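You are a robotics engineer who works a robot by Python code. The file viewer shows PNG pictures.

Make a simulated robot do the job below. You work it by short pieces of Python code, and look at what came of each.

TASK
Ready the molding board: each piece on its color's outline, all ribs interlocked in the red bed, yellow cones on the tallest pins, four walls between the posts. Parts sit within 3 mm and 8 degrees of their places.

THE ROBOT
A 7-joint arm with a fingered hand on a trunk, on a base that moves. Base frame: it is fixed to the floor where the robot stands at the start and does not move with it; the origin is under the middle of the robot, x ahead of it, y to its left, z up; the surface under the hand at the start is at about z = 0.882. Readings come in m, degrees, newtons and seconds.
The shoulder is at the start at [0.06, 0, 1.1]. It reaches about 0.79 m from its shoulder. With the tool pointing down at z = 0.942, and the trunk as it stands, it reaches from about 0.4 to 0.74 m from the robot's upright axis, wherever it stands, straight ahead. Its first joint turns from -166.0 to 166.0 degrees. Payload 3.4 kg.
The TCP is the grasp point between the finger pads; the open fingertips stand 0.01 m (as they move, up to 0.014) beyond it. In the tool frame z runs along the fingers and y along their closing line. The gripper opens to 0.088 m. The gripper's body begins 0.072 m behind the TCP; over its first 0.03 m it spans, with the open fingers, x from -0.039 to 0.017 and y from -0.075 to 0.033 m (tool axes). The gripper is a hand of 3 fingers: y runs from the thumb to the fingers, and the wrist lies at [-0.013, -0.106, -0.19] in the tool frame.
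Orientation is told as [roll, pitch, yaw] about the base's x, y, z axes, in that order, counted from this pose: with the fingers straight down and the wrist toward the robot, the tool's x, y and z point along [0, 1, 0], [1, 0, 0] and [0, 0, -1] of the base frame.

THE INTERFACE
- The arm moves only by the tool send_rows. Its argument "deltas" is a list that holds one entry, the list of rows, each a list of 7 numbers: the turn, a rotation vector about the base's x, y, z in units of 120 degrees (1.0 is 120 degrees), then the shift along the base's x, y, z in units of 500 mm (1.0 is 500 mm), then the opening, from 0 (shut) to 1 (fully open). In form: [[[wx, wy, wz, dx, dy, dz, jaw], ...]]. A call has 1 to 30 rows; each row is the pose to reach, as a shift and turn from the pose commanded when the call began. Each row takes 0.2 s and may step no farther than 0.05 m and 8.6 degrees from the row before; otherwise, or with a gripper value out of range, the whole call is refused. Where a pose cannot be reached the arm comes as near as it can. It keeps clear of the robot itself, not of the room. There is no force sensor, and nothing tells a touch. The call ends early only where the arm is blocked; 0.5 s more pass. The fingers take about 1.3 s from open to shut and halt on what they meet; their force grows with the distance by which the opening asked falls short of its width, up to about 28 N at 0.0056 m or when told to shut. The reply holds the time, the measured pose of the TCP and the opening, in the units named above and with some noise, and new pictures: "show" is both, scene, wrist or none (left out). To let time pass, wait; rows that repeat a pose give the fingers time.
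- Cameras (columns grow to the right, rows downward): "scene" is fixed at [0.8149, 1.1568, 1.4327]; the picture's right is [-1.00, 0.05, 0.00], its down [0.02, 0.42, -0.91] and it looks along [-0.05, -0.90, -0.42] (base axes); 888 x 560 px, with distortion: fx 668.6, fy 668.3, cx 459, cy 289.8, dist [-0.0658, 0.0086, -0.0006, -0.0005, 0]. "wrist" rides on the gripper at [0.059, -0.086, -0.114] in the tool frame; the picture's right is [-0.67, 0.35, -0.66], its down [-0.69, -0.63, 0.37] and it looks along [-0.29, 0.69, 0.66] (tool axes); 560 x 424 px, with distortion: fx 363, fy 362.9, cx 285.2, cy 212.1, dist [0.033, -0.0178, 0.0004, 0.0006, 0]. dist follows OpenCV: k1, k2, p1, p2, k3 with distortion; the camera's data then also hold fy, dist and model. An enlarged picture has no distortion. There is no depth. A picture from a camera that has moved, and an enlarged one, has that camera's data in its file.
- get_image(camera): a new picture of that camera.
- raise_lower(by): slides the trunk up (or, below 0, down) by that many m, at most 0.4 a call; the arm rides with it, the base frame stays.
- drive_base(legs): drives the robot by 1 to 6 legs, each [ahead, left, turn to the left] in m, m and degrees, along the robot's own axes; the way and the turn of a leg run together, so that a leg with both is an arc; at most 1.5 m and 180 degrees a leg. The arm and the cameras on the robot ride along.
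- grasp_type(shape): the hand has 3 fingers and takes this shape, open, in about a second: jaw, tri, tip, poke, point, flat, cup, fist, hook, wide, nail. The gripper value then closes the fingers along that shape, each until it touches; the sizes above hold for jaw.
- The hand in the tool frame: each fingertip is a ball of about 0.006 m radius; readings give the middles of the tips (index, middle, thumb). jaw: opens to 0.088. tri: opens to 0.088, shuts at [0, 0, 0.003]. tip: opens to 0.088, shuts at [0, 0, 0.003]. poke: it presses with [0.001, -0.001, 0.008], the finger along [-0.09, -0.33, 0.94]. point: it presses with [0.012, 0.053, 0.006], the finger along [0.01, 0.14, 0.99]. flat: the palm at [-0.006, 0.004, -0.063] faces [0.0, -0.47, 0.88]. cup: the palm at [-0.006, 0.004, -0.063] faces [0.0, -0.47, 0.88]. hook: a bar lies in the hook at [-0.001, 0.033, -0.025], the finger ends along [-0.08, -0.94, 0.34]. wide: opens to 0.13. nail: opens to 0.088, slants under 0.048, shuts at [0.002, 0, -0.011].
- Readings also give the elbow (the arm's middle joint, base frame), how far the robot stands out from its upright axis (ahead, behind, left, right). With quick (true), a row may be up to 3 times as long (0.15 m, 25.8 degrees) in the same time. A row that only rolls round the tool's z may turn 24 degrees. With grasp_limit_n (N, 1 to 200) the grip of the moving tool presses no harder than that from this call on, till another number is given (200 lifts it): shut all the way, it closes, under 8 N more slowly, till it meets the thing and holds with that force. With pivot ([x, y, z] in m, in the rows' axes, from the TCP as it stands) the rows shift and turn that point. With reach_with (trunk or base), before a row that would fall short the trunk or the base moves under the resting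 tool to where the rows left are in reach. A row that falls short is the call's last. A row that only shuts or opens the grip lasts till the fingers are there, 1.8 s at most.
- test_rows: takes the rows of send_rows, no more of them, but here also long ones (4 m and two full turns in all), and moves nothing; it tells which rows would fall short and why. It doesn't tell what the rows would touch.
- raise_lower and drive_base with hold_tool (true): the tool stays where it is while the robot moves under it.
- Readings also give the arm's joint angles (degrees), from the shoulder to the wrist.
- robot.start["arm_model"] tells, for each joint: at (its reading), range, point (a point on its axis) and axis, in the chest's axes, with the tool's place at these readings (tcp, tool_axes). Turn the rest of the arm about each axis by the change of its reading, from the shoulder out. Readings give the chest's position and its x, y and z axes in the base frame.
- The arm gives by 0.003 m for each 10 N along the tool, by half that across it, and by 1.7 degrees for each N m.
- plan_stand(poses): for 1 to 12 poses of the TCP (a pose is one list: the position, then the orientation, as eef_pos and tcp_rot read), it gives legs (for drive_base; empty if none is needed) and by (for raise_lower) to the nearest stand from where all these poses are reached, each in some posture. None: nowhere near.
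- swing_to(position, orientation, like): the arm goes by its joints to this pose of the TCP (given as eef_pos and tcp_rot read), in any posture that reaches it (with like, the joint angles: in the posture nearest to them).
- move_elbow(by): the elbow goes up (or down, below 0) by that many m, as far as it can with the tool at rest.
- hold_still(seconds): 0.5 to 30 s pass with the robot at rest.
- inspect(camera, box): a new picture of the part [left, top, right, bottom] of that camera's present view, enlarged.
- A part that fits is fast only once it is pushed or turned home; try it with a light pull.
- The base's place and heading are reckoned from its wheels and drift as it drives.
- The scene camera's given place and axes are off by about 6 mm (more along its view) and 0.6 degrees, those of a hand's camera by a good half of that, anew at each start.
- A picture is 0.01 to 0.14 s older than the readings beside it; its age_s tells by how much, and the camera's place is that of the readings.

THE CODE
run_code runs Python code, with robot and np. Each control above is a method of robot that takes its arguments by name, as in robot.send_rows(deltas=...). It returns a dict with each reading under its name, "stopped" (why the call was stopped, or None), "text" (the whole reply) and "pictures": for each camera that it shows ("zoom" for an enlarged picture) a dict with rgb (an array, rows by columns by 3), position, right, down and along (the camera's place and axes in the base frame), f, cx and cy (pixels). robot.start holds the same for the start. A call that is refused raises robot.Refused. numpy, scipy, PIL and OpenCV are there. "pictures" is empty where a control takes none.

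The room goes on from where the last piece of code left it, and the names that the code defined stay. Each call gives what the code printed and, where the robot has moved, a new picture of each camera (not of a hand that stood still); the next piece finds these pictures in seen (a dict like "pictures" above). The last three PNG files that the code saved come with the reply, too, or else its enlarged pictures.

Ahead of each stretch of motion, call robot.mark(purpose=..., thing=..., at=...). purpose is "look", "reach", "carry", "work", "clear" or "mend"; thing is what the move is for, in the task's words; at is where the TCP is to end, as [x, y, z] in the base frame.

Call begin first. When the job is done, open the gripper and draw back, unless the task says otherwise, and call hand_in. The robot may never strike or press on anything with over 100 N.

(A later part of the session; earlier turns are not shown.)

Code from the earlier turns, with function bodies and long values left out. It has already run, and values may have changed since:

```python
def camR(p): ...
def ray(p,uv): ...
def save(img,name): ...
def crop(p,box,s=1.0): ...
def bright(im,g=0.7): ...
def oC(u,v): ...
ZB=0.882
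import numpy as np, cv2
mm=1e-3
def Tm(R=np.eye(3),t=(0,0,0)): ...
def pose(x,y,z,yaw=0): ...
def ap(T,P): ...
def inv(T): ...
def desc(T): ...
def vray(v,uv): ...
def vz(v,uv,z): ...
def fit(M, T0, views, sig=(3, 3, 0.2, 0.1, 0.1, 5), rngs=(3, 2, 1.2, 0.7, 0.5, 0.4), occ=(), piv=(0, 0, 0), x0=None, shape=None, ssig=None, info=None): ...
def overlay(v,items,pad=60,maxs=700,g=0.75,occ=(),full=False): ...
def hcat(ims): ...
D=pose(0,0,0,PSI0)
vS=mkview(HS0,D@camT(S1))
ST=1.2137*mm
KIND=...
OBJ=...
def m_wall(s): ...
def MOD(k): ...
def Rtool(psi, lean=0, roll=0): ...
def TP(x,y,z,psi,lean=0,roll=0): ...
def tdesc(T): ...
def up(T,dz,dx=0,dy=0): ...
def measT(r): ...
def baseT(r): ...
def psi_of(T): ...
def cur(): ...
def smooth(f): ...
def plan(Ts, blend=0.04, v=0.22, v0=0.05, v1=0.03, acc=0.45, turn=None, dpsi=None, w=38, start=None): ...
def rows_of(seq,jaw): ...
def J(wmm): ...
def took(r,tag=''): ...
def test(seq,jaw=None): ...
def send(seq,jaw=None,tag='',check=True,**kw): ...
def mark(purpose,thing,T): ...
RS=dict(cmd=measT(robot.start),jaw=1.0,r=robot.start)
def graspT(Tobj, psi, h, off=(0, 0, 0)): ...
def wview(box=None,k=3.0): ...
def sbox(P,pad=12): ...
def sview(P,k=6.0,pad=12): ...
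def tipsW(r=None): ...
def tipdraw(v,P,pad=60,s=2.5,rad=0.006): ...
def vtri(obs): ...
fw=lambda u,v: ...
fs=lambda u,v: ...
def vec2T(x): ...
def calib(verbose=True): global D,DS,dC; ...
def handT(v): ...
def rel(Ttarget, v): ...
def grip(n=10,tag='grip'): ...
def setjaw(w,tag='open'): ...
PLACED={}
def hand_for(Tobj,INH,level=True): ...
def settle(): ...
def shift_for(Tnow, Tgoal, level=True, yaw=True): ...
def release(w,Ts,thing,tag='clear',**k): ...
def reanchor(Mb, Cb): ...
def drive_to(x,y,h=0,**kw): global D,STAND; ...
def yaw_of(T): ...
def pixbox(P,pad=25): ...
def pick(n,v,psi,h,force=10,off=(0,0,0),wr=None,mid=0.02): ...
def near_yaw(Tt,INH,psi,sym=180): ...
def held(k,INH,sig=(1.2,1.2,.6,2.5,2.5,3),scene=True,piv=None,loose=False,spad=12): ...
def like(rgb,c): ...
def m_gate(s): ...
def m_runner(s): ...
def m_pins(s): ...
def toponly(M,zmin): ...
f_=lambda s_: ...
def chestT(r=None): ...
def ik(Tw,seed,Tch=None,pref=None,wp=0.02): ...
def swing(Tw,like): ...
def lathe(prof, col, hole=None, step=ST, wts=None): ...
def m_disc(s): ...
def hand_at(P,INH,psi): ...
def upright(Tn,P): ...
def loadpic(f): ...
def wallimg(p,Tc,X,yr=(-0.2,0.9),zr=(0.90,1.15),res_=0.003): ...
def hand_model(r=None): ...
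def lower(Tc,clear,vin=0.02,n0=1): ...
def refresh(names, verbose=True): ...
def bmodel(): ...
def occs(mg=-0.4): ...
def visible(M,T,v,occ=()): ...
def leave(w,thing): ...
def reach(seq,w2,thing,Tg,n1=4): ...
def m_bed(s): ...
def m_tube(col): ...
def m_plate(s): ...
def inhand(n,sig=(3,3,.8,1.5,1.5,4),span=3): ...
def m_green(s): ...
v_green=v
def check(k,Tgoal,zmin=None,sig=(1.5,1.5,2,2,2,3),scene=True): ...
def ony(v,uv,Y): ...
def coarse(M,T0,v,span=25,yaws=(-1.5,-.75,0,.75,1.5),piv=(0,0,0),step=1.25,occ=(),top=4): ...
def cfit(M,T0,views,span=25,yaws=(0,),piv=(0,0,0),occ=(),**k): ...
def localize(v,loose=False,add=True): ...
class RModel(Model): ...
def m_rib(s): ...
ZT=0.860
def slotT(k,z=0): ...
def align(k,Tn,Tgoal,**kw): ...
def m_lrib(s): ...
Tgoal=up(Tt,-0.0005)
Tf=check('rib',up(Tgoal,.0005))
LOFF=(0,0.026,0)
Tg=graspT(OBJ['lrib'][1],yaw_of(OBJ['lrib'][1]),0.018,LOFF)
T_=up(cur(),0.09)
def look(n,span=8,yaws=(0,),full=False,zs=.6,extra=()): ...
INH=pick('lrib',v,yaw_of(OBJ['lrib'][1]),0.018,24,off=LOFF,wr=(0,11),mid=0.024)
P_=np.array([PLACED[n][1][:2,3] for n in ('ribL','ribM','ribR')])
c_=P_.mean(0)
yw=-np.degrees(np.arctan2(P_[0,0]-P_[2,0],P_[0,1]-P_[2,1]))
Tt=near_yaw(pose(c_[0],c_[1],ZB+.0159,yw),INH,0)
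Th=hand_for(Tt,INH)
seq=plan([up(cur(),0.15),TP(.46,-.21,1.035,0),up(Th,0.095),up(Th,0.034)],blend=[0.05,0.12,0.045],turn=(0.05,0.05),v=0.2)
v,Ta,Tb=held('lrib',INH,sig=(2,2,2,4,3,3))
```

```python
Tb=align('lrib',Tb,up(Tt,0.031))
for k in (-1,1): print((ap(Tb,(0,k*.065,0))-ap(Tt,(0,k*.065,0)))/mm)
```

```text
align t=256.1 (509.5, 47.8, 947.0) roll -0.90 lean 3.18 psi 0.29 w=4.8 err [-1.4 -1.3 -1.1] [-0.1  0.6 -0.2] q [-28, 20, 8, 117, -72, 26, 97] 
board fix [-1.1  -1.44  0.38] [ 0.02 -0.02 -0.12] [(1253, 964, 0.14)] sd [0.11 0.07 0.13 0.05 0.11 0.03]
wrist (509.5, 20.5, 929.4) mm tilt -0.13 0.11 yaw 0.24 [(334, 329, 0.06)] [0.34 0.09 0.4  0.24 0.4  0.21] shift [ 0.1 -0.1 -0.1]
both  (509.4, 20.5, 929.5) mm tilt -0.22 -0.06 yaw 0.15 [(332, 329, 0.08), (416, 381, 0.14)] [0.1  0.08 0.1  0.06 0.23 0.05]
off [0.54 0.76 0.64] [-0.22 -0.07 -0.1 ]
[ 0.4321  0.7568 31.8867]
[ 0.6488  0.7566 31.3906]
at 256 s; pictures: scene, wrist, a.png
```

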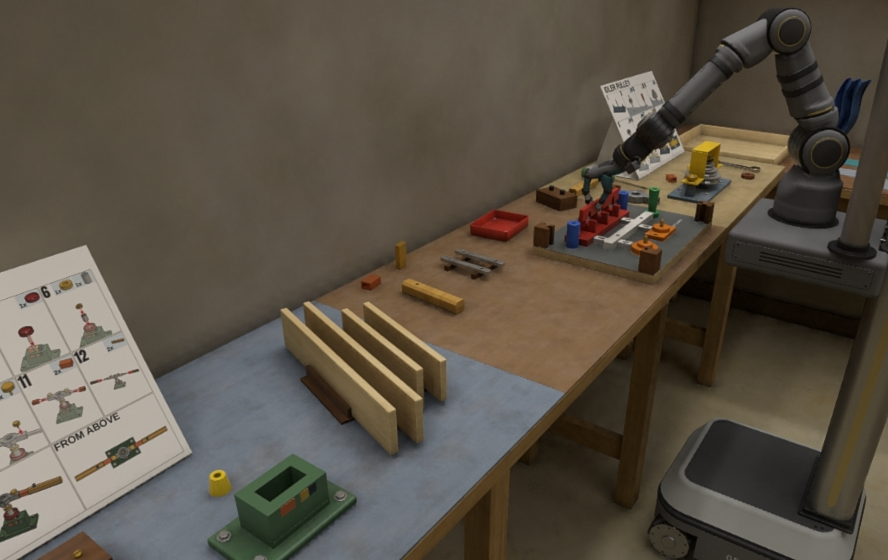

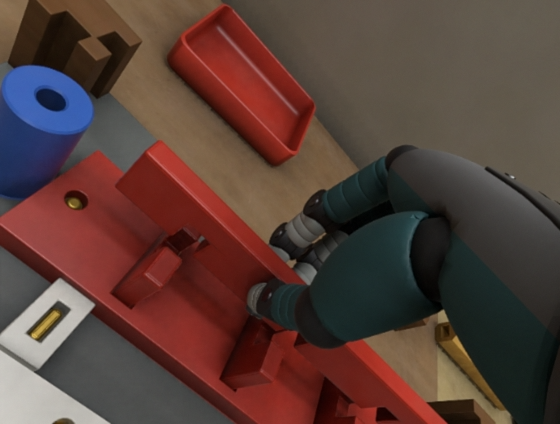

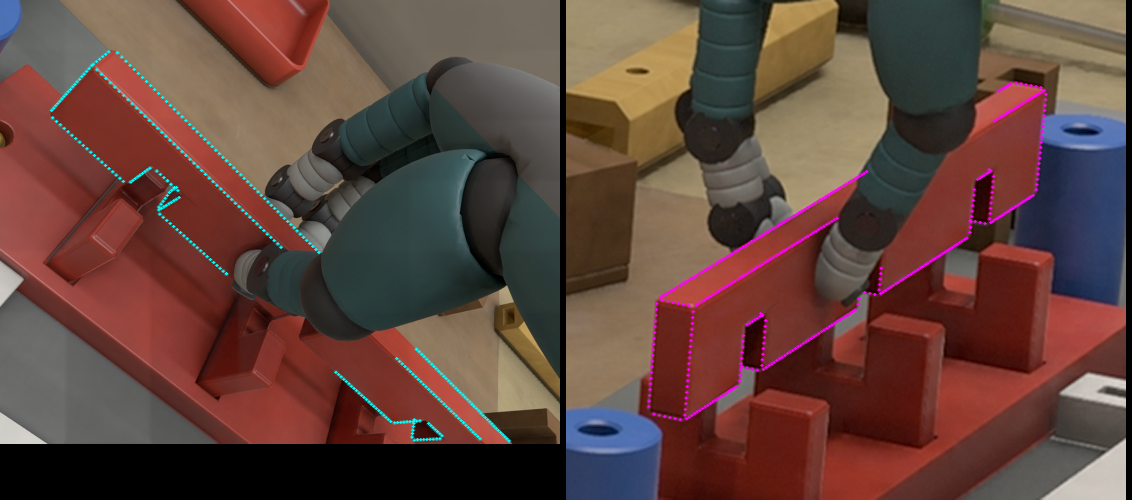

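```python
I_=inv(handT(RS['v']))@Tb
Tmid=up(Tt,0.0162)
lower(shift_for(Tb,Tmid,level=False),0.0135,vin=0.018,n0=1)
v,Ta,Tb=held('lrib',I_,sig=(1.5,1.5,1.5,1.5,1.5,1.5))
offs=np.array([(ap(Tb,(0,k*.065,0))-ap(Tmid,(0,k*.065,0)))/mm for k in (-1,1)]); print(offs)
assert np.abs(offs[:,:2]).max()<1.3 and np.abs(offs[:,2]).max()<1.8
Tgoal=up(Tt,-0.0006)
lower(shift_for(Tb,Tgoal,level=False),min(0.0156,Tb[2,3]-Tgoal[2,3]),vin=0.016,n0=1)
Tf=check('lrib',Tt)
```

```text
lower t=257.5 (509.3, 46.1, 933.8) roll -0.90 lean 3.18 psi 0.29 w=4.8 err [-0.8 -2.1  1. ] [-0.4  0.6 -0.3] q [-29, 22, 7, 117, -77, 25, 102] 
board fix [-0.95 -0.75 -0.15] [ 0.06 -0.01 -0.02] [(1155, 889, 0.14)] sd [0.09 0.07 0.12 0.05 0.12 0.03]
wrist (510.1, 19.5, 914.5) mm tilt -0.22 -0.01 yaw 1.32 [(328, 324, 0.08)] [0.36 0.11 0.42 0.24 0.45 0.21] shift [ 0.  -0.6 -0.3]
both  (509.9, 19.6, 914.8) mm tilt -0.11 -0.32 yaw 1.41 [(326, 321, 0.08), (341, 278, 0.16)] [0.13 0.1  0.14 0.08 0.28 0.07]
[[ 2.3195 -0.0885  0.8427]
 [-0.3018 -0.1266  0.5894]]
Traceback (most recent call last):
  File "code98", line 7, in <module>
    assert np.abs(offs[:,:2]).max()<1.3 and np.abs(offs[:,2]).max()<1.8
           ^^^^^^^^^^^^^^^^^^^^^^^^^^^^^^^^^^^^^^^^^^^^^^^^^^^^^^^^^^^^
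AssertionError
at 258 s; pictures: scene, wrist, a.png
```

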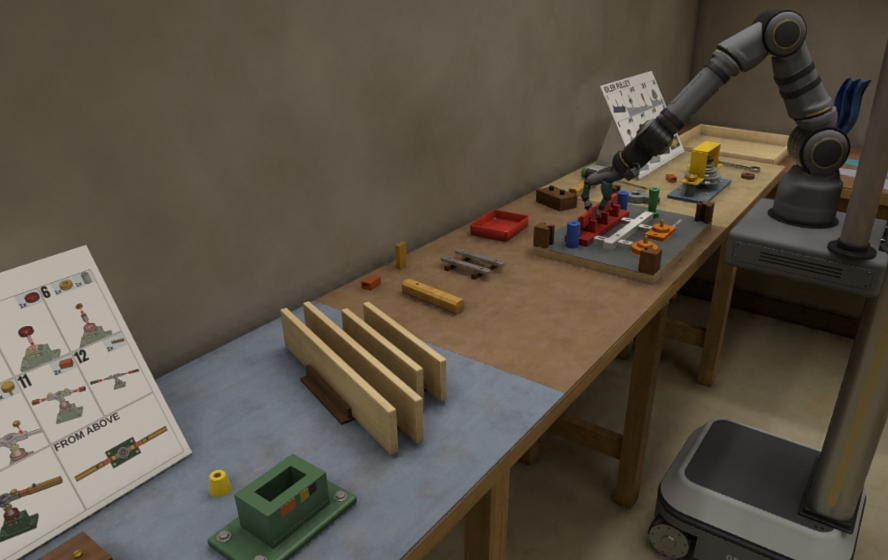

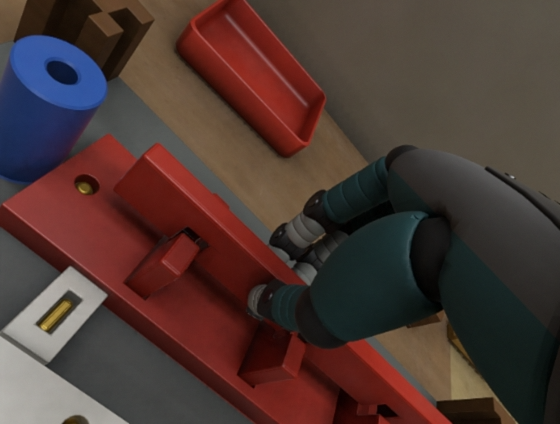

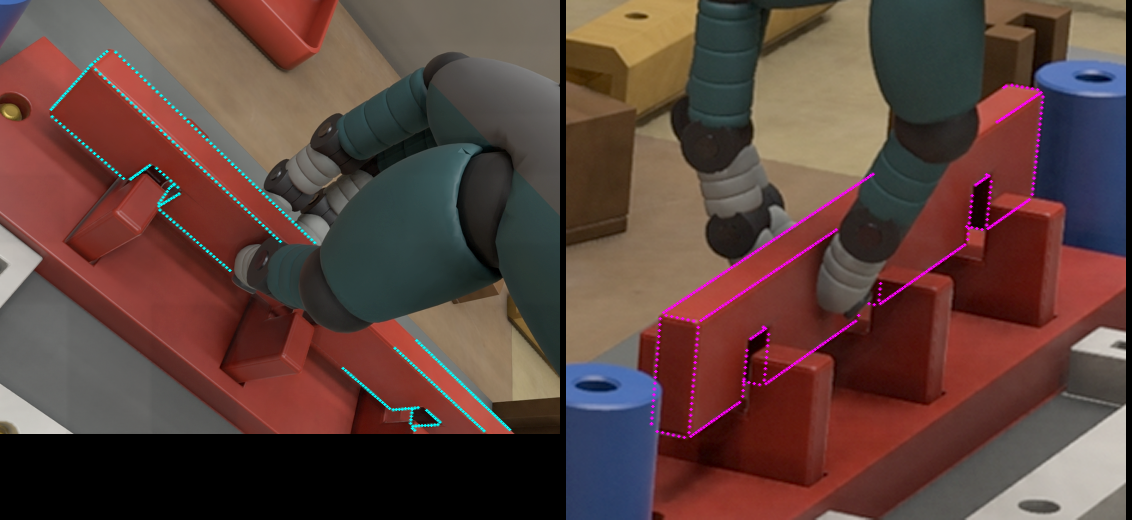

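```python
Tb=align('lrib',Tb,up(Tt,0.0162))
offs=np.array([(ap(Tb,(0,k*.065,0))-ap(Tmid,(0,k*.065,0)))/mm for k in (-1,1)]); print(offs)
assert np.abs(offs[:,:2]).max()<1.3 and np.abs(offs[:,2]).max()<1.8
Tgoal=up(Tt,-0.0006)
lower(shift_for(Tb,Tgoal,level=False),min(0.0156,Tb[2,3]-Tgoal[2,3]),vin=0.016,n0=1)
Tf=check('lrib',Tt)
```

```text
align t=258.0 (507.7, 49.0, 933.4) roll -0.60 lean 2.98 psi -0.41 w=4.8 err [-1.8  0.8  1.4] [-0.2  0.4  0.2] q [-29, 22, 7, 117, -76, 26, 102] 
board fix [1.52 0.38 0.42] [-0.05 -0.06  0.13] [(1094, 824, 0.14)] sd [0.1  0.07 0.13 0.05 0.12 0.03]
wrist (508.5, 19.5, 913.9) mm tilt 0.19 0.16 yaw 0.61 [(323, 311, 0.08)] [0.35 0.11 0.42 0.26 0.45 0.23] shift [ 0.2 -0.  -0.3]
both  (508.5, 19.5, 913.9) mm tilt 0.16 -0.01 yaw 0.56 [(323, 318, 0.08), (332, 287, 0.15)] [0.14 0.1  0.15 0.08 0.3  0.07]
off [-0.41 -0.23 -0.18] [ 0.16 -0.01  0.32]
[[-0.0558 -0.2315 -0.3575]
 [-0.7705 -0.2371  0.0033]]
lower t=259.6 (510.1, 49.1, 917.5) roll -0.59 lean 2.98 psi -1.11 w=4.8 err [-0.2  0.6  2.1] [ 0.   0.4 -0.2] q [-30, 25, 6, 117, -81, 25, 108] 
board fix [-0.62 -0.01  0.11] [-0.05 -0.05 -0.02] [(989, 784, 0.16)] sd [0.1  0.07 0.16 0.09 0.17 0.03]
check (508.5, 19.9, 898.8) mm tilt 0.29 0.74 yaw 0.36 [(291, 270, 0.1), (277, 171, 0.24)] [0.21 0.12 0.23 0.15 0.48 0.14]
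at 260 s; pictures: scene, wrist, a.png
```

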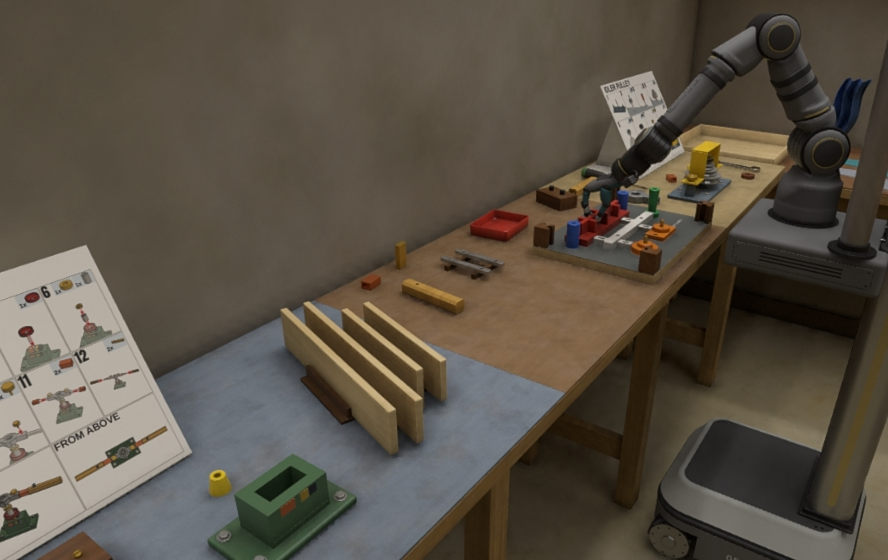

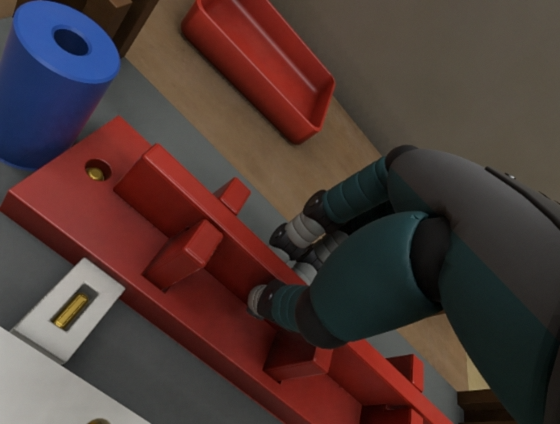

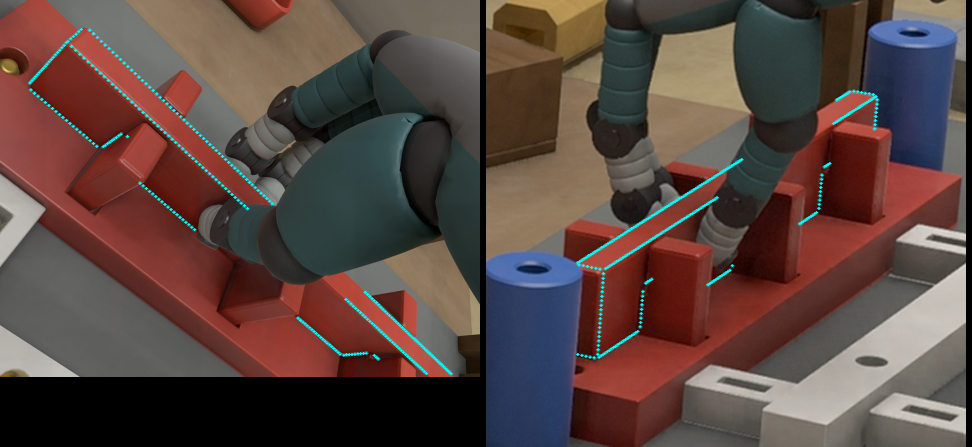

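```python
mark('work','long red rib',up(cur(),-0.0013))
send([up(cur(),-0.0013)],tag='press')
Tg=graspT(OBJ['cone2'][1],-100,0.011)
T_=up(cur(),0.08); T_[:3,:3]=Rtool(psi_of(cur()))
seq=plan([T_,up(Tg,0.125,0.01,0.03),up(Tg,0.04)],blend=[0.04,0.07],turn=(0.045,0.30),w=42); assert test(seq+plan([Tg],start=seq[-1]))
leave(23,'long red rib')
reach(seq,38,'yellow cone',Tg)
v=look('cone2',span=12)
s=sview(ap(Tt,[(0,-.1,0),(0,.1,.03)]),pad=15); s['occ']=[]
o=fit(MOD('lrib'),Tt,[s],sig=(1,.3,2,1.5,.1,1),occ=occs(),rngs=(1,.7,.5,.4)); print('long rib',desc(o['T']),o['stats']); PLACED['lrib']=('lrib',o['T'])
o=fit(KIND['cone'][0],OBJ['cone2'][1],[v],sig=(3,3,.5,.05,.05,.001),shape=KIND['cone'][1],ssig=np.array([.7,.7,1,.1,.1])*mm,rngs=(1,.7,.5,.4,.3)); print(desc(o['T']),o['shape']/mm,o['stats'])
sc_=sview([OBJ['cone1'][1][:3,3]],pad=20)
o2=fit(KIND['cone'][0],pose(.5235,1.0722,ZT),[sc_],sig=(3,3,.1,.05,.05,.001),shape=o['shape'],ssig=np.array([.7,.7,1,.1,.1])*mm,rngs=(1.5,1,.7,.5,.4,.3)); print(desc(o2['T']),o2['shape']/mm,o2['stats'])
save(hcat([overlay(v,[(KIND['cone'][0](o['shape']),o['T'],(0,0,255))],pad=30,maxs=400),overlay(sc_,[(KIND['cone'][0](o2['shape']),o2['T'],(0,0,255))],pad=20,maxs=400),bright(crop(s,[200,80,720,480])['rgb'])]),'a.png')
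```

```text
press t=260.0 (510.0, 49.2, 917.2) roll -0.59 lean 2.88 psi -1.20 w=4.8 err [-0.2  0.6  3.2] [ 0.   0.5 -0.3] q [-30, 25, 6, 117, -81, 25, 108] 
open t=261.5 (509.5, 48.2, 914.7) roll -0.59 lean 2.88 psi -1.20 w=22.6 err [-0.7 -0.3  0.7] [ 0.   0.5 -0.3] q [-31, 25, 6, 117, -81, 25, 108] 
hover t=267.3 (509.4, -671.3, 914.2) roll -0.22 lean -0.40 psi -100.10 w=36.9 err [-2.  -3.5  0.2] [ 0.4  0.1 -0.1] q [40, 76, -13, 25, -21, 61, 66] 
cone2 (507.6, -664.1, 859.9) mm tilt 0.00 0.00 yaw 0.00 moved [-2.4  2.9 -0. ] [(158, 145, 0.11)] [0.28 0.28 0.54 0.1  0.1  0.  ]
long rib (509.5, 19.8, 898.3) mm tilt -0.01 -0.00 yaw 0.00 [(400, 326, 0.18)]
(508.1, -663.6, 860.0) mm tilt 0.01 0.00 yaw 0.00 [13.4261  9.427  23.3525  4.5548  0.7836] [(156, 155, 0.1)]
(522.9, 1072.7, 860.0) mm tilt -0.00 0.00 yaw -0.00 [13.4634  9.4582 23.9232  4.5485  0.7806] [(194, 188, 0.08)]
at 267 s; pictures: scene, wrist, a.png
```

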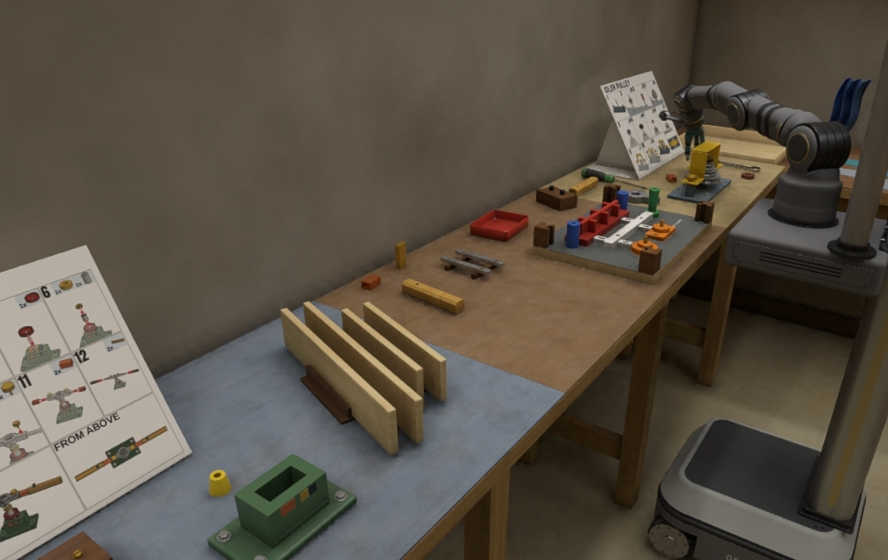

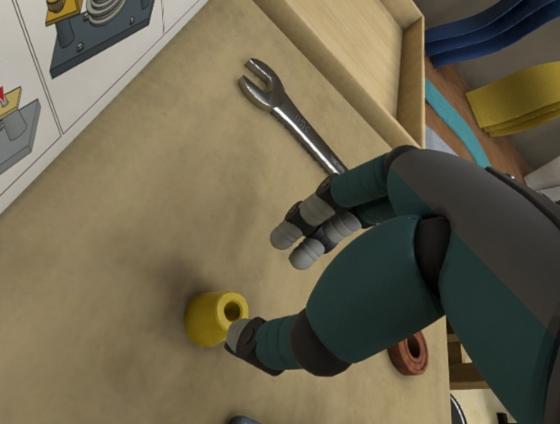

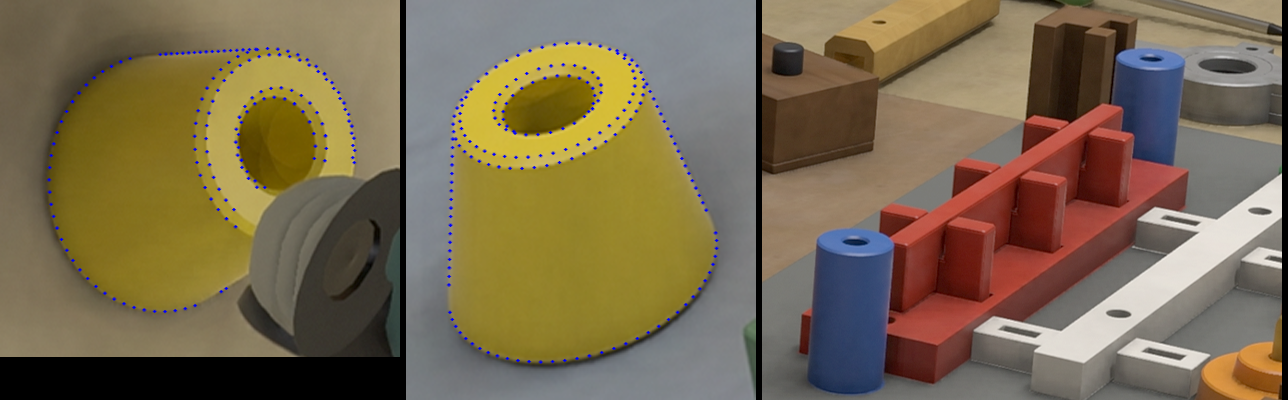

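```python
KIND['cone'][1]=np.array([13.45,9.45,23.9,4.55,.78])*mm
o=fit(MOD('cone'),o['T'],[v],sig=(3,3,.7,.05,.05,.001)); OBJ['cone2'][1]=o['T']; OBJ['cone1'][1]=o2['T']; print(desc(o['T']),o['stats'])
INH=pick('cone2',v,-100,0.011,10,wr=(12,26),mid=0.027)
Pc=np.array([.375,-.030,ZB+.0200]); Th=hand_at(Pc,INH,-62); print(tdesc(Th))
mark('carry','yellow cone to the tall pin in the orange plate',Th)
seq=plan([up(cur(),0.10,0.005,0.01),TP(.52,-.34,1.0,-90),up(Th,0.08),up(Th,0.022)],blend=[0.05,0.1,0.04],turn=(0.35,0.04)); assert test(seq+plan([Th],start=seq[-1]))
send(seq,tag='carry')
v,Ta,Tb=held('cone',INH,sig=(1.5,1.5,1.5,4,4,3))
```

```text
(508.2, -663.5, 859.7) mm tilt 0.00 0.00 yaw 0.00 [(158, 157, 0.11)]
down t=268.6 (511.2, -664.4, 876.5) roll -0.22 lean -0.40 psi -100.10 w=36.9 err [ 0.1 -2.3  0.6] [ 0.4  0.1 -0.2] q [39, 78, -14, 30, -21, 56, 70] 
grip t=270.0 (511.4, -664.4, 876.8) roll -0.22 lean -0.40 psi -100.10 w=16.1 err [ 0.2 -2.3  0.9] [ 0.4  0.1 -0.2] q [39, 78, -14, 30, -21, 56, 70] 
  tips [[5.9, 12.7, 2.8], [-8.8, 12.5, 4.5], [1.3, -16.3, 2.3]]
in hand (509.3, -663.1, 859.9) mm tilt 0.08 -0.15 yaw -0.00 [(140, 129, 0.07)] | (-2.5, -0.9, 15.8) mm tilt 179.59 0.23 yaw -10.13
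(377.7, -29.6, 917.8) roll 0.00 lean -0.00 psi -62.00
carry t=275.0 (375.3, -30.6, 939.5) roll -0.21 lean -0.51 psi -62.20 w=14.7 err [-2.4 -0.9 -0.3] [ 0.4  0.4 -0.2] q [-38, 12, 9, 128, -42, 61, 137] 
board fix [0.23 0.15 0.  ] [ 0.09 -0.06 -0.04] [(1934, 1619, 0.13)] sd [0.08 0.11 0.15 0.06 0.08 0.03]
wrist (373.9, -28.4, 922.8) mm tilt -0.24 -2.90 yaw 37.88 [(142, 128, 0.06)] [0.1  0.57 0.61 0.73 0.63 0.  ] shift [ 0.2  0.6 -0.2]
both  (374.0, -28.5, 922.5) mm tilt -0.31 -3.11 yaw 37.88 [(143, 128, 0.06), (84, 60, 0.23)] [0.07 0.26 0.26 0.71 0.51 0.  ]
at 275 s; pictures: scene, wrist, a.png
```

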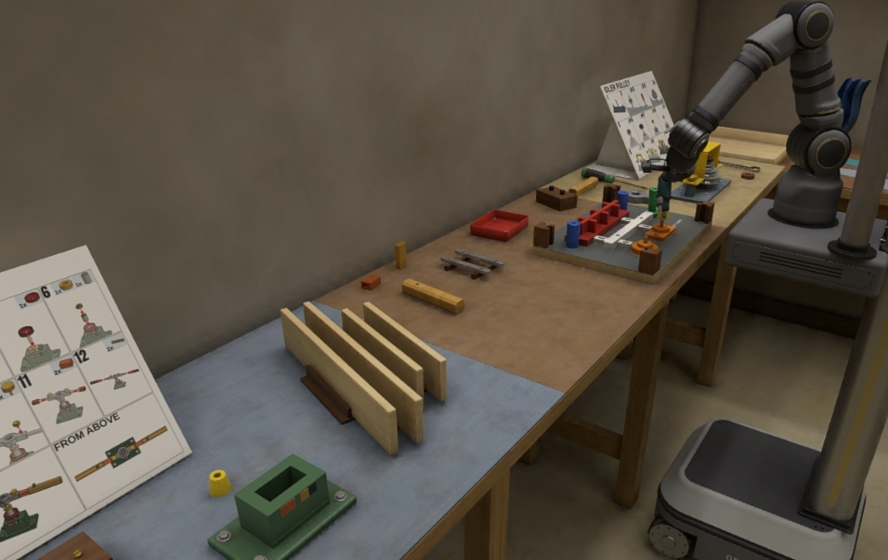

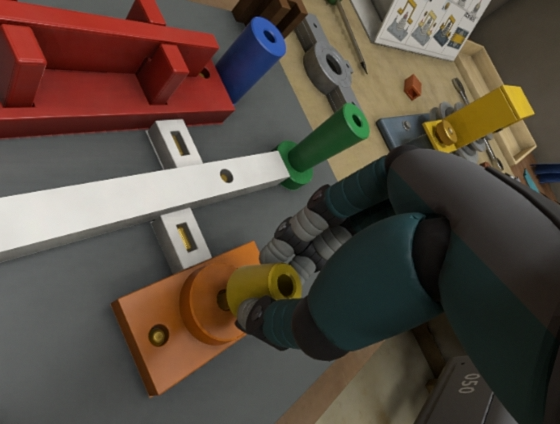

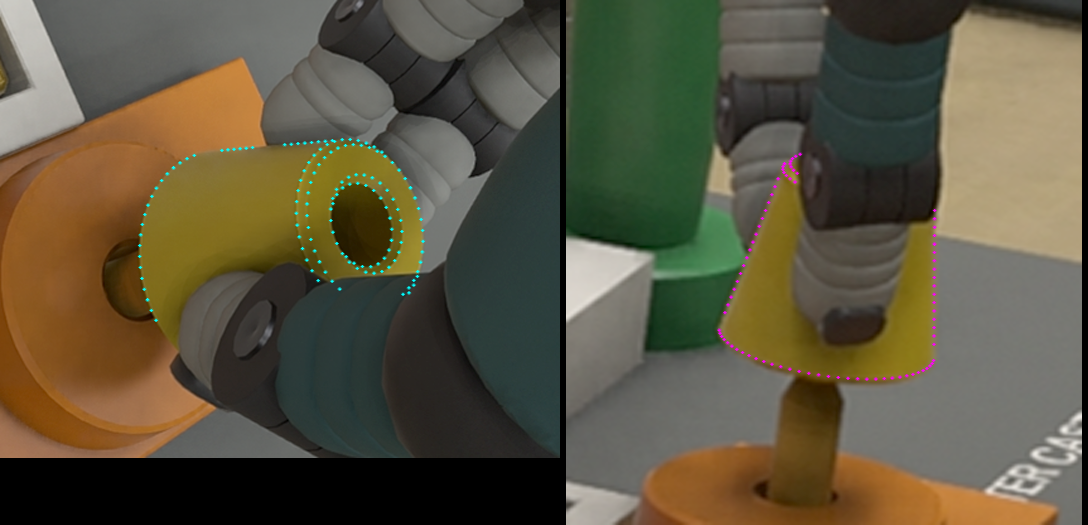

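```python
Tgoal=upright(Tb,Pc+[0,0,-0.0006])
lower(shift_for(Tb,Tgoal,level=False),0.0185,vin=0.02,n0=2)
Tf=check('cone',up(Tgoal,.0006))
def hgt2(v,top,bot,z0):
    Bt=vz(v,bot,z0); d=vray(v,top)[0]; o=v['T'][:3,3]; t=((Bt-o)[:2]@d[:2])/(d[:2]@d[:2]); return Bt,(o+t*d)[2]
b,zt=hgt2(vS,oC(710,1224),oC(736,1388),ZT+.012); print(b,zt,vz(vS,[oC(837,911),oC(1001,1000),oC(710,1224),oC(542,1121)],zt))
```

```text
lower t=276.8 (378.0, -30.6, 918.9) roll -3.41 lean -0.11 psi -62.21 w=15.2 err [-1.5 -0.   0.4] [ 0.2  0.4 -0.2] q [-38, 18, 8, 126, -42, 61, 136] 
board fix [ 0.54  0.17 -0.77] [ 0.02 -0.02 -0.07] [(1497, 1355, 0.12)] sd [0.07 0.14 0.18 0.08 0.09 0.05]
check (375.6, -30.2, 902.5) mm tilt 0.73 0.43 yaw 37.88 [(134, 127, 0.08), (84, 61, 0.18)] [0.16 0.29 0.19 0.69 0.49 0.  ]
[0.3869 1.1033 0.872 ] 0.9194483453103613 [[0.4419 1.0182 0.9194]
 [0.3869 1.0178 0.9194]
 [0.3866 1.103  0.9194]
 [0.4412 1.1041 0.9194]]
at 277 s; pictures: scene, wrist, a.png
```

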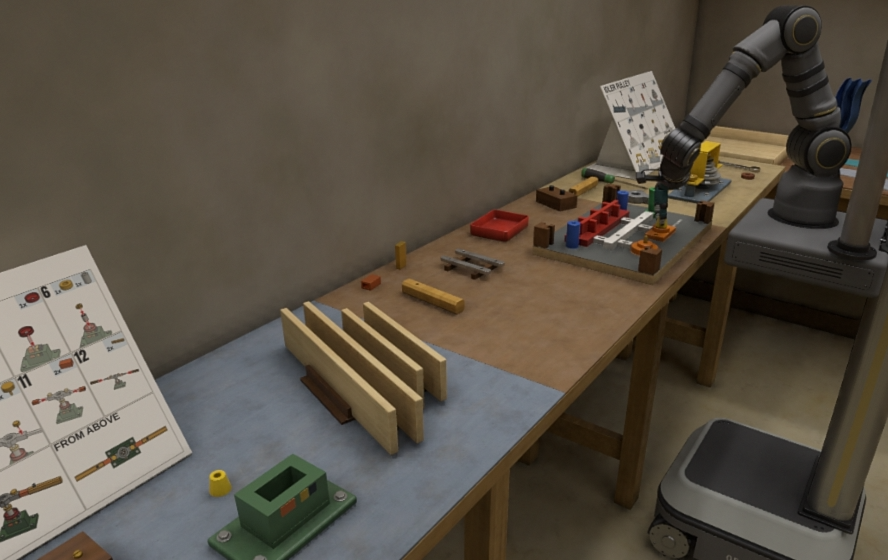

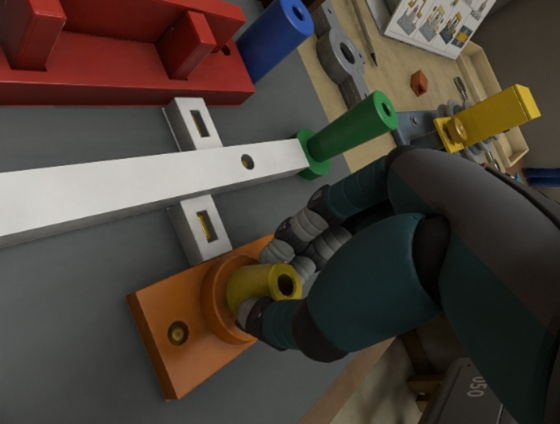

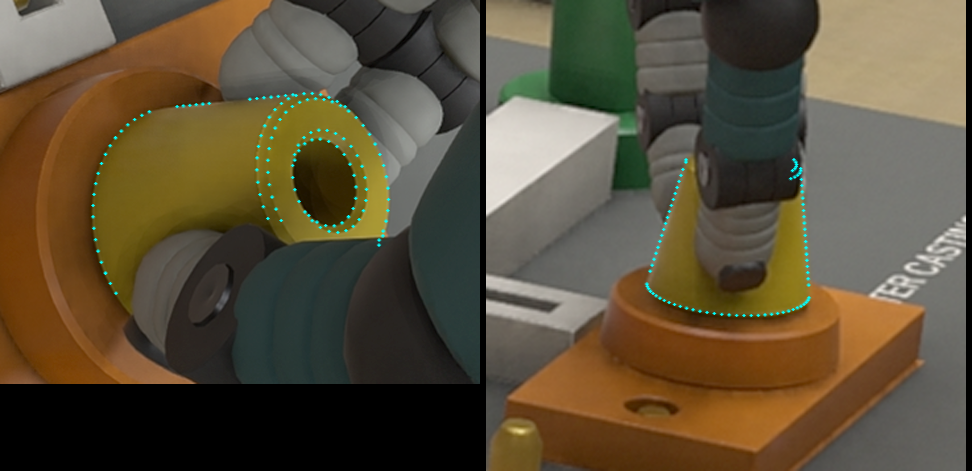

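```python
PLACED['coneR']=('cone',pose(Tf[0,3],Tf[1,3],ZB+.020))
T_=up(cur(),0.08); T_[:3,:3]=Rtool(-55)
release(38,[T_],'yellow cone',v0=0.04,v1=0.08,turn=(0.035,0))
s=sview([OBJ['cone1'][1][:3,3]],pad=20)
o=cfit(MOD('cone'),OBJ['cone1'][1],[s],span=6,sig=(5,5,.05,.01,.01,.001)); print('cone1',desc(o['T']),o['stats']); assert o['stats'][0][1]>120
Tg=graspT(OBJ['cone1'][1],45,0.011)
mark('reach','yellow cone',Tg)
drive_to(0.048,0.63)
seq=plan([up(Tg,0.115),up(Tg,0.048)],blend=0.05,turn=(0,0.04)); assert test(seq+plan([Tg],start=seq[-1]))
send(seq,J(38),tag='hover')
v=look('cone1',span=22)
```

```text
clear t=279.4 (377.0, -32.5, 998.1) roll -0.11 lean -0.42 psi -55.02 w=36.2 err [-2.6 -1.9 -0.3] [ 0.3  0.3 -0. ] q [-37, 1, 10, 129, -40, 65, 124] 
cone1 (523.0, 1072.6, 860.0) mm tilt -0.00 0.00 yaw -0.00 [(194, 188, 0.09)]
drive t=283.7 (380.8, 757.7, 998.7) roll -0.01 lean -0.42 psi -54.62 w=36.2 err [-1.1  0.1  1.5] [ 0.3  0.2 -0. ] q [-37, 1, 10, 129, -40, 65, 124] 
  base (45.5, 616.5, 0.4) mm tilt 0.01 0.02 yaw 0.28
hover t=288.4 (519.8, 1075.2, 922.8) roll 0.02 lean -0.51 psi 44.98 w=36.2 err [-2.3  1.1  0.8] [-0.3  0.4 -0. ] q [-29, 55, 30, 69, -46, 29, 29] 
cone1 (531.8, 1059.5, 860.1) mm tilt -0.00 0.00 yaw 0.00 moved [  8.9 -13.2   0.1] [(92, 77, 0.11)] [0.37 0.11 0.56 0.1  0.1  0.  ]
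at 288 s; pictures: scene, wrist, a.png
```

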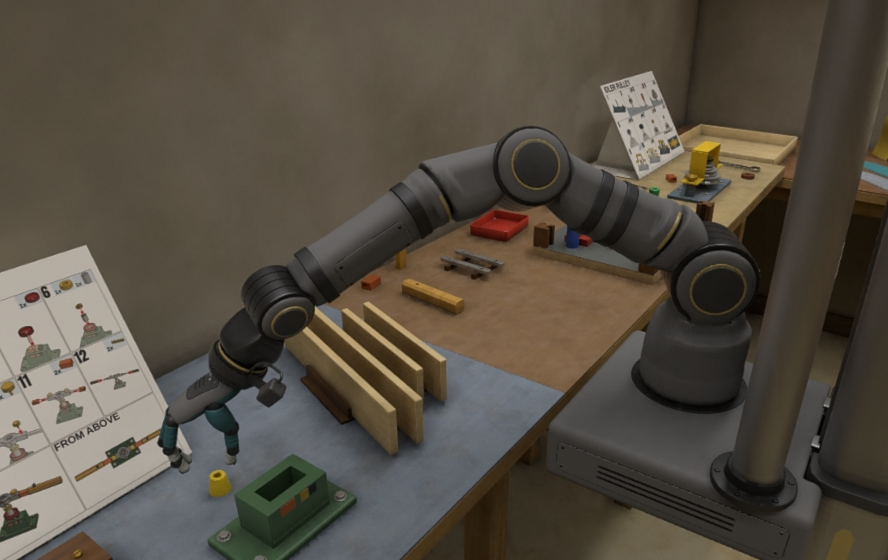

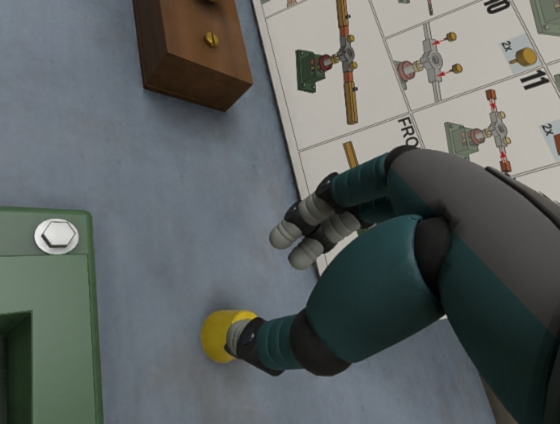

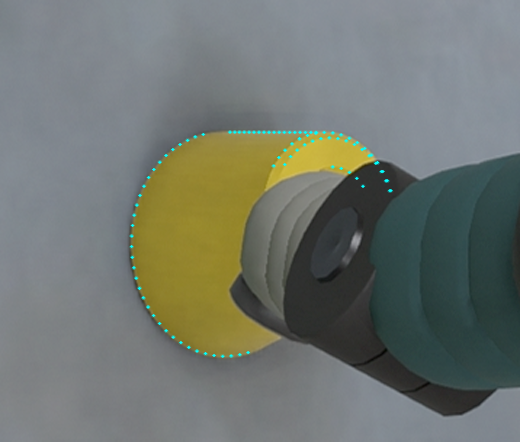

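```python
Wn=seen['wrist']; dd=ray(Wn,[(92,260),(103,420),(2,256),(88,255)])@camR(Wn).T@v['T'][:3,:3].T; o_=v['T'][:3,3]; Pq=o_+dd*((0.9194-o_[2])/dd[:,2])[:,None]; print(Pq)
drift=np.array([.523,1.0726,0])-OBJ['cone1'][1][:3,3]*[1,1,0]
INH=pick('cone1',v,45,0.011,10,wr=(12,26),mid=0.03)
Pc=np.array([.368,.090,ZB+.0200]); Th=hand_at(Pc,INH,-35); print(tdesc(Th))
mark('carry','yellow cone to the tall pin in the orange disc',Th)
send(plan([up(cur(),0.115)],v0=0.03,v1=0.08),tag='lift')
D=Tm(np.eye(3),drift)@D
drive_to(0.055,0.378)
seq=plan([TP(.47,.40,0.995,0),up(Th,0.075),up(Th,0.026)],blend=[0.15,0.04],turn=(0,0.04)); assert test(seq+plan([Th],start=seq[-1]))
send(seq,tag='carry')
v,Ta,Tb=held('cone',INH,sig=(1.5,1.5,1.5,4,4,3),loose=True); print('base',desc(D@baseT(RS['r'])))
```

```text
[[0.4522 1.0896 0.9194]
 [0.4523 1.0445 0.9194]
 [0.4303 1.0919 0.9194]
 [0.4512 1.0912 0.9194]]
down t=289.6 (532.7, 1060.4, 875.5) roll -0.08 lean -0.51 psi 45.08 w=36.2 err [-0.4  0.1  2.1] [-0.4  0.3  0. ] q [-29, 59, 26, 69, -47, 23, 30] 
grip t=291.0 (532.4, 1060.5, 875.9) roll -0.08 lean -0.51 psi 45.08 w=15.1 err [-0.7  0.3  2.5] [-0.4  0.3  0. ] q [-29, 59, 26, 69, -47, 23, 30] 
  tips [[5.2, 14.8, 3.4], [-10.7, 14.5, 2.8], [0.5, -15.5, 3.3]]
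in hand (534.0, 1059.8, 860.7) mm tilt -0.11 0.19 yaw -0.00 [(159, 138, 0.09)] | (-1.8, 1.2, 15.1) mm tilt -179.72 0.12 yaw 134.98
(368.0, 92.2, 917.1) roll 0.00 lean -0.00 psi -35.00
lift t=292.6 (533.1, 1060.8, 989.7) roll -0.08 lean -0.61 psi 44.98 w=14.9 err [0.  0.6 1.3] [-0.5  0.4 -0.1] q [-23, 50, 37, 66, -42, 37, 22] 
drive t=294.5 (542.9, 822.0, 989.1) roll -0.18 lean -0.51 psi 44.78 w=14.9 err [-0.   0.5 -0.3] [-0.5  0.2 -0. ] q [-23, 50, 37, 66, -42, 38, 22] 
  base (50.4, 379.2, 0.3) mm tilt 0.01 0.02 yaw -0.12
carry t=299.7 (365.9, 91.0, 944.5) roll -0.30 lean -0.42 psi -35.02 w=14.5 err [-2.2 -1.2  1.4] [-0.   0.5 -0. ] q [16, 9, -41, 134, 79, 18, -93] 
board fix [11.46  2.01 -0.49] [-0.09 -0.28  0.62] [(1801, 1487, 0.18)] sd [0.08 0.08 0.16 0.06 0.06 0.02]
wrist (377.6, 90.4, 927.9) mm tilt -1.40 -0.87 yaw -79.30 [(153, 134, 0.07)] [0.28 0.55 0.62 0.67 0.81 0.  ] shift [ 0.2  0.9 -0.1]
both  (377.3, 90.8, 928.4) mm tilt -1.61 -0.88 yaw -79.30 [(155, 138, 0.07), (129, 93, 0.17)] [0.11 0.19 0.15 0.52 0.54 0.  ]
base (58.9, 378.0, 0.3) mm tilt 0.01 0.01 yaw 0.50
at 300 s; pictures: scene, wrist, a.png
```

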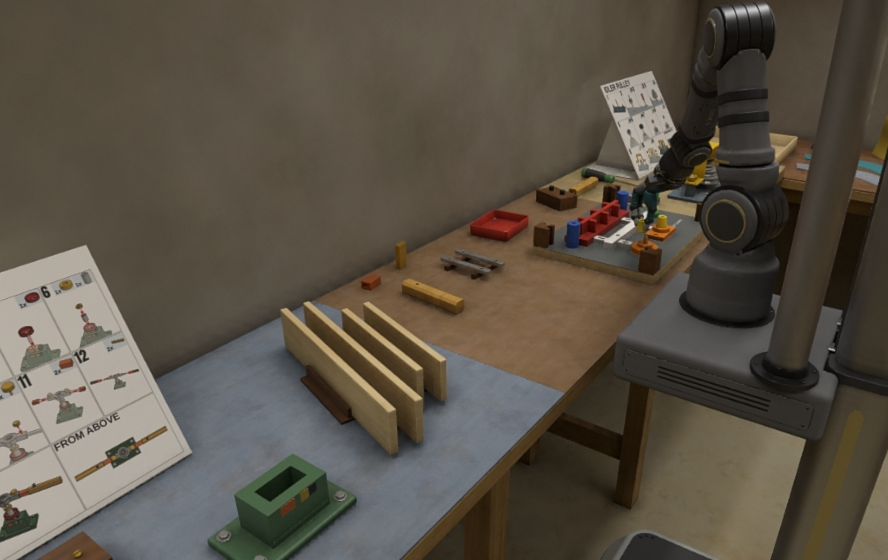

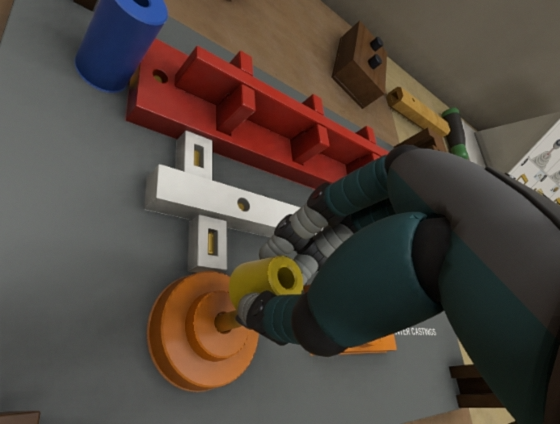

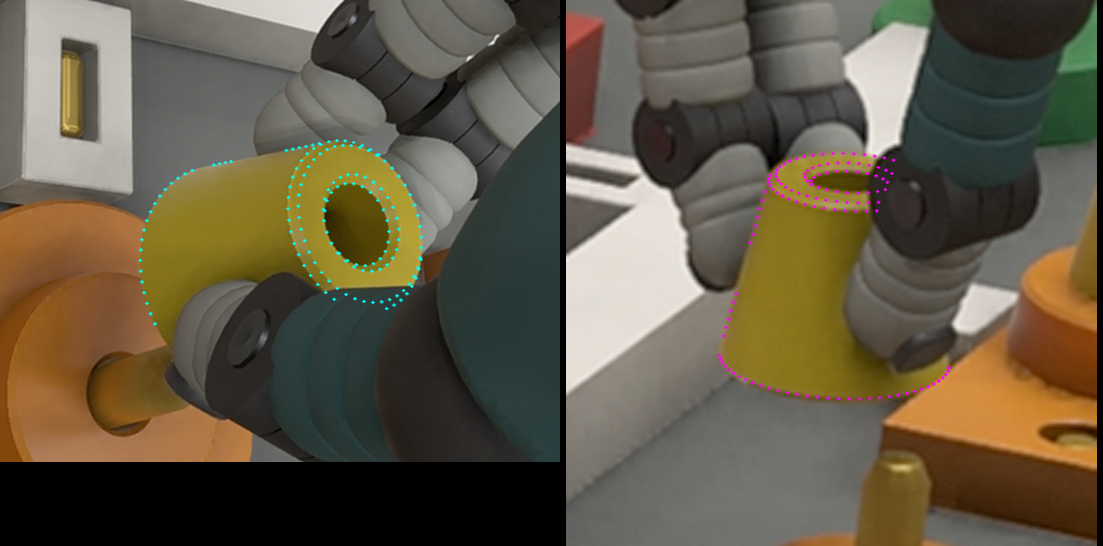

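```python
Tgoal=upright(Tb,Pc+[0,0,-0.0006])
lower(shift_for(Tb,Tgoal,level=False),0.019,vin=0.02,n0=3)
Tf=check('cone',up(Tgoal,.0006))
def m_wall(s):
    L,t,H,rho=s;M=RModel('wood',ST*1.6);M.rho=rho
    M.prism([(-L/2,-t/2),(L/2,-t/2),(L/2,t/2),(-L/2,t/2)],0,H,skip0=False);M.solid((-L/2,-t/2,0),(L/2,t/2,H));return M
sW=sview([(.38,.70,.86),(.38,.92,.86),(.74,.66,.94),(.74,.82,.94)],k=5,pad=10)
WI=dict(wA=(.5564,.8405,346),wB=(.5438,.8022,346),wC=(.5304,.7639,226),wD=(.5182,.7257,226))
WT={n:pose(a,b,.865,-18.55) for n,(a,b,L) in WI.items()}; WS={n:np.array([L,12,65,1.3])*mm for n,(a,b,L) in WI.items()}
vg_=dict(v_green); vg_['T']=Tm(np.eye(3),(-.0013,0.0002,0))@v_green['T']
for n in WI:
    oc=[(m_wall(WS[m]),WT[m],0.5*mm) for m in WI if m!=n]
    o=fit(m_wall,WT[n],[sW],sig=(3,3,2,.05,.05,1),shape=WS[n],ssig=np.array([.3,.7,2,.3])*mm,rngs=(2.5,2,1.5,1,.7,.5),occ=oc); print(n,desc(o['T']),o['shape']/mm,o['stats'],np.round(o['sd'],2)); WT[n]=o['T']; WS[n]=o['shape']
save(overlay(sW,[(m_wall(WS[n]),WT[n],(0,255,255)) for n in WI],pad=20,maxs=1100,occ=[(m_wall(WS[m]),WT[m],-0.8*mm) for m in WI]),'b.png')
```

```text
lower t=301.6 (369.1, 91.4, 918.2) roll 1.60 lean 0.39 psi -34.40 w=13.9 err [-0.7 -1.8  2. ] [-0.1  0.2 -0. ] q [20, 15, -40, 135, 97, 23, -111] 
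board fix [-0.33 -2.    0.42] [ 0.03 -0.11  0.09] [(1880, 1460, 0.19)] sd [0.07 0.08 0.2  0.04 0.08 0.02]
check (368.6, 89.9, 902.2) mm tilt 0.09 -0.03 yaw -79.31 [(156, 137, 0.07), (137, 100, 0.14)] [0.21 0.23 0.14 0.5  0.52 0.  ]
wA (552.3, 844.3, 865.4) mm tilt 0.01 -0.03 yaw -18.55 [346.1358  11.665   69.1251   1.2459] [(654, 538, 0.07)] [0.98 0.89 0.89 0.05 0.05 0.03]
wB (540.6, 805.5, 864.6) mm tilt 0.00 -0.02 yaw -18.55 [346.0844  11.585   69.3466   1.2525] [(488, 461, 0.1)] [0.97 0.97 0.98 0.05 0.05 0.04]
wC (529.6, 765.2, 866.0) mm tilt -0.00 -0.02 yaw -18.50 [226.112   11.7795  65.9871   1.2715] [(317, 302, 0.12)] [1.41 1.57 1.55 0.05 0.05 0.06]
wD (515.7, 728.8, 864.1) mm tilt 0.01 -0.01 yaw -18.55 [226.0845  11.6084  69.2218   1.242 ] [(357, 337, 0.08)] [1.11 1.31 1.13 0.05 0.05 0.06]
at 302 s; pictures: scene, wrist, a.png, b.png
```

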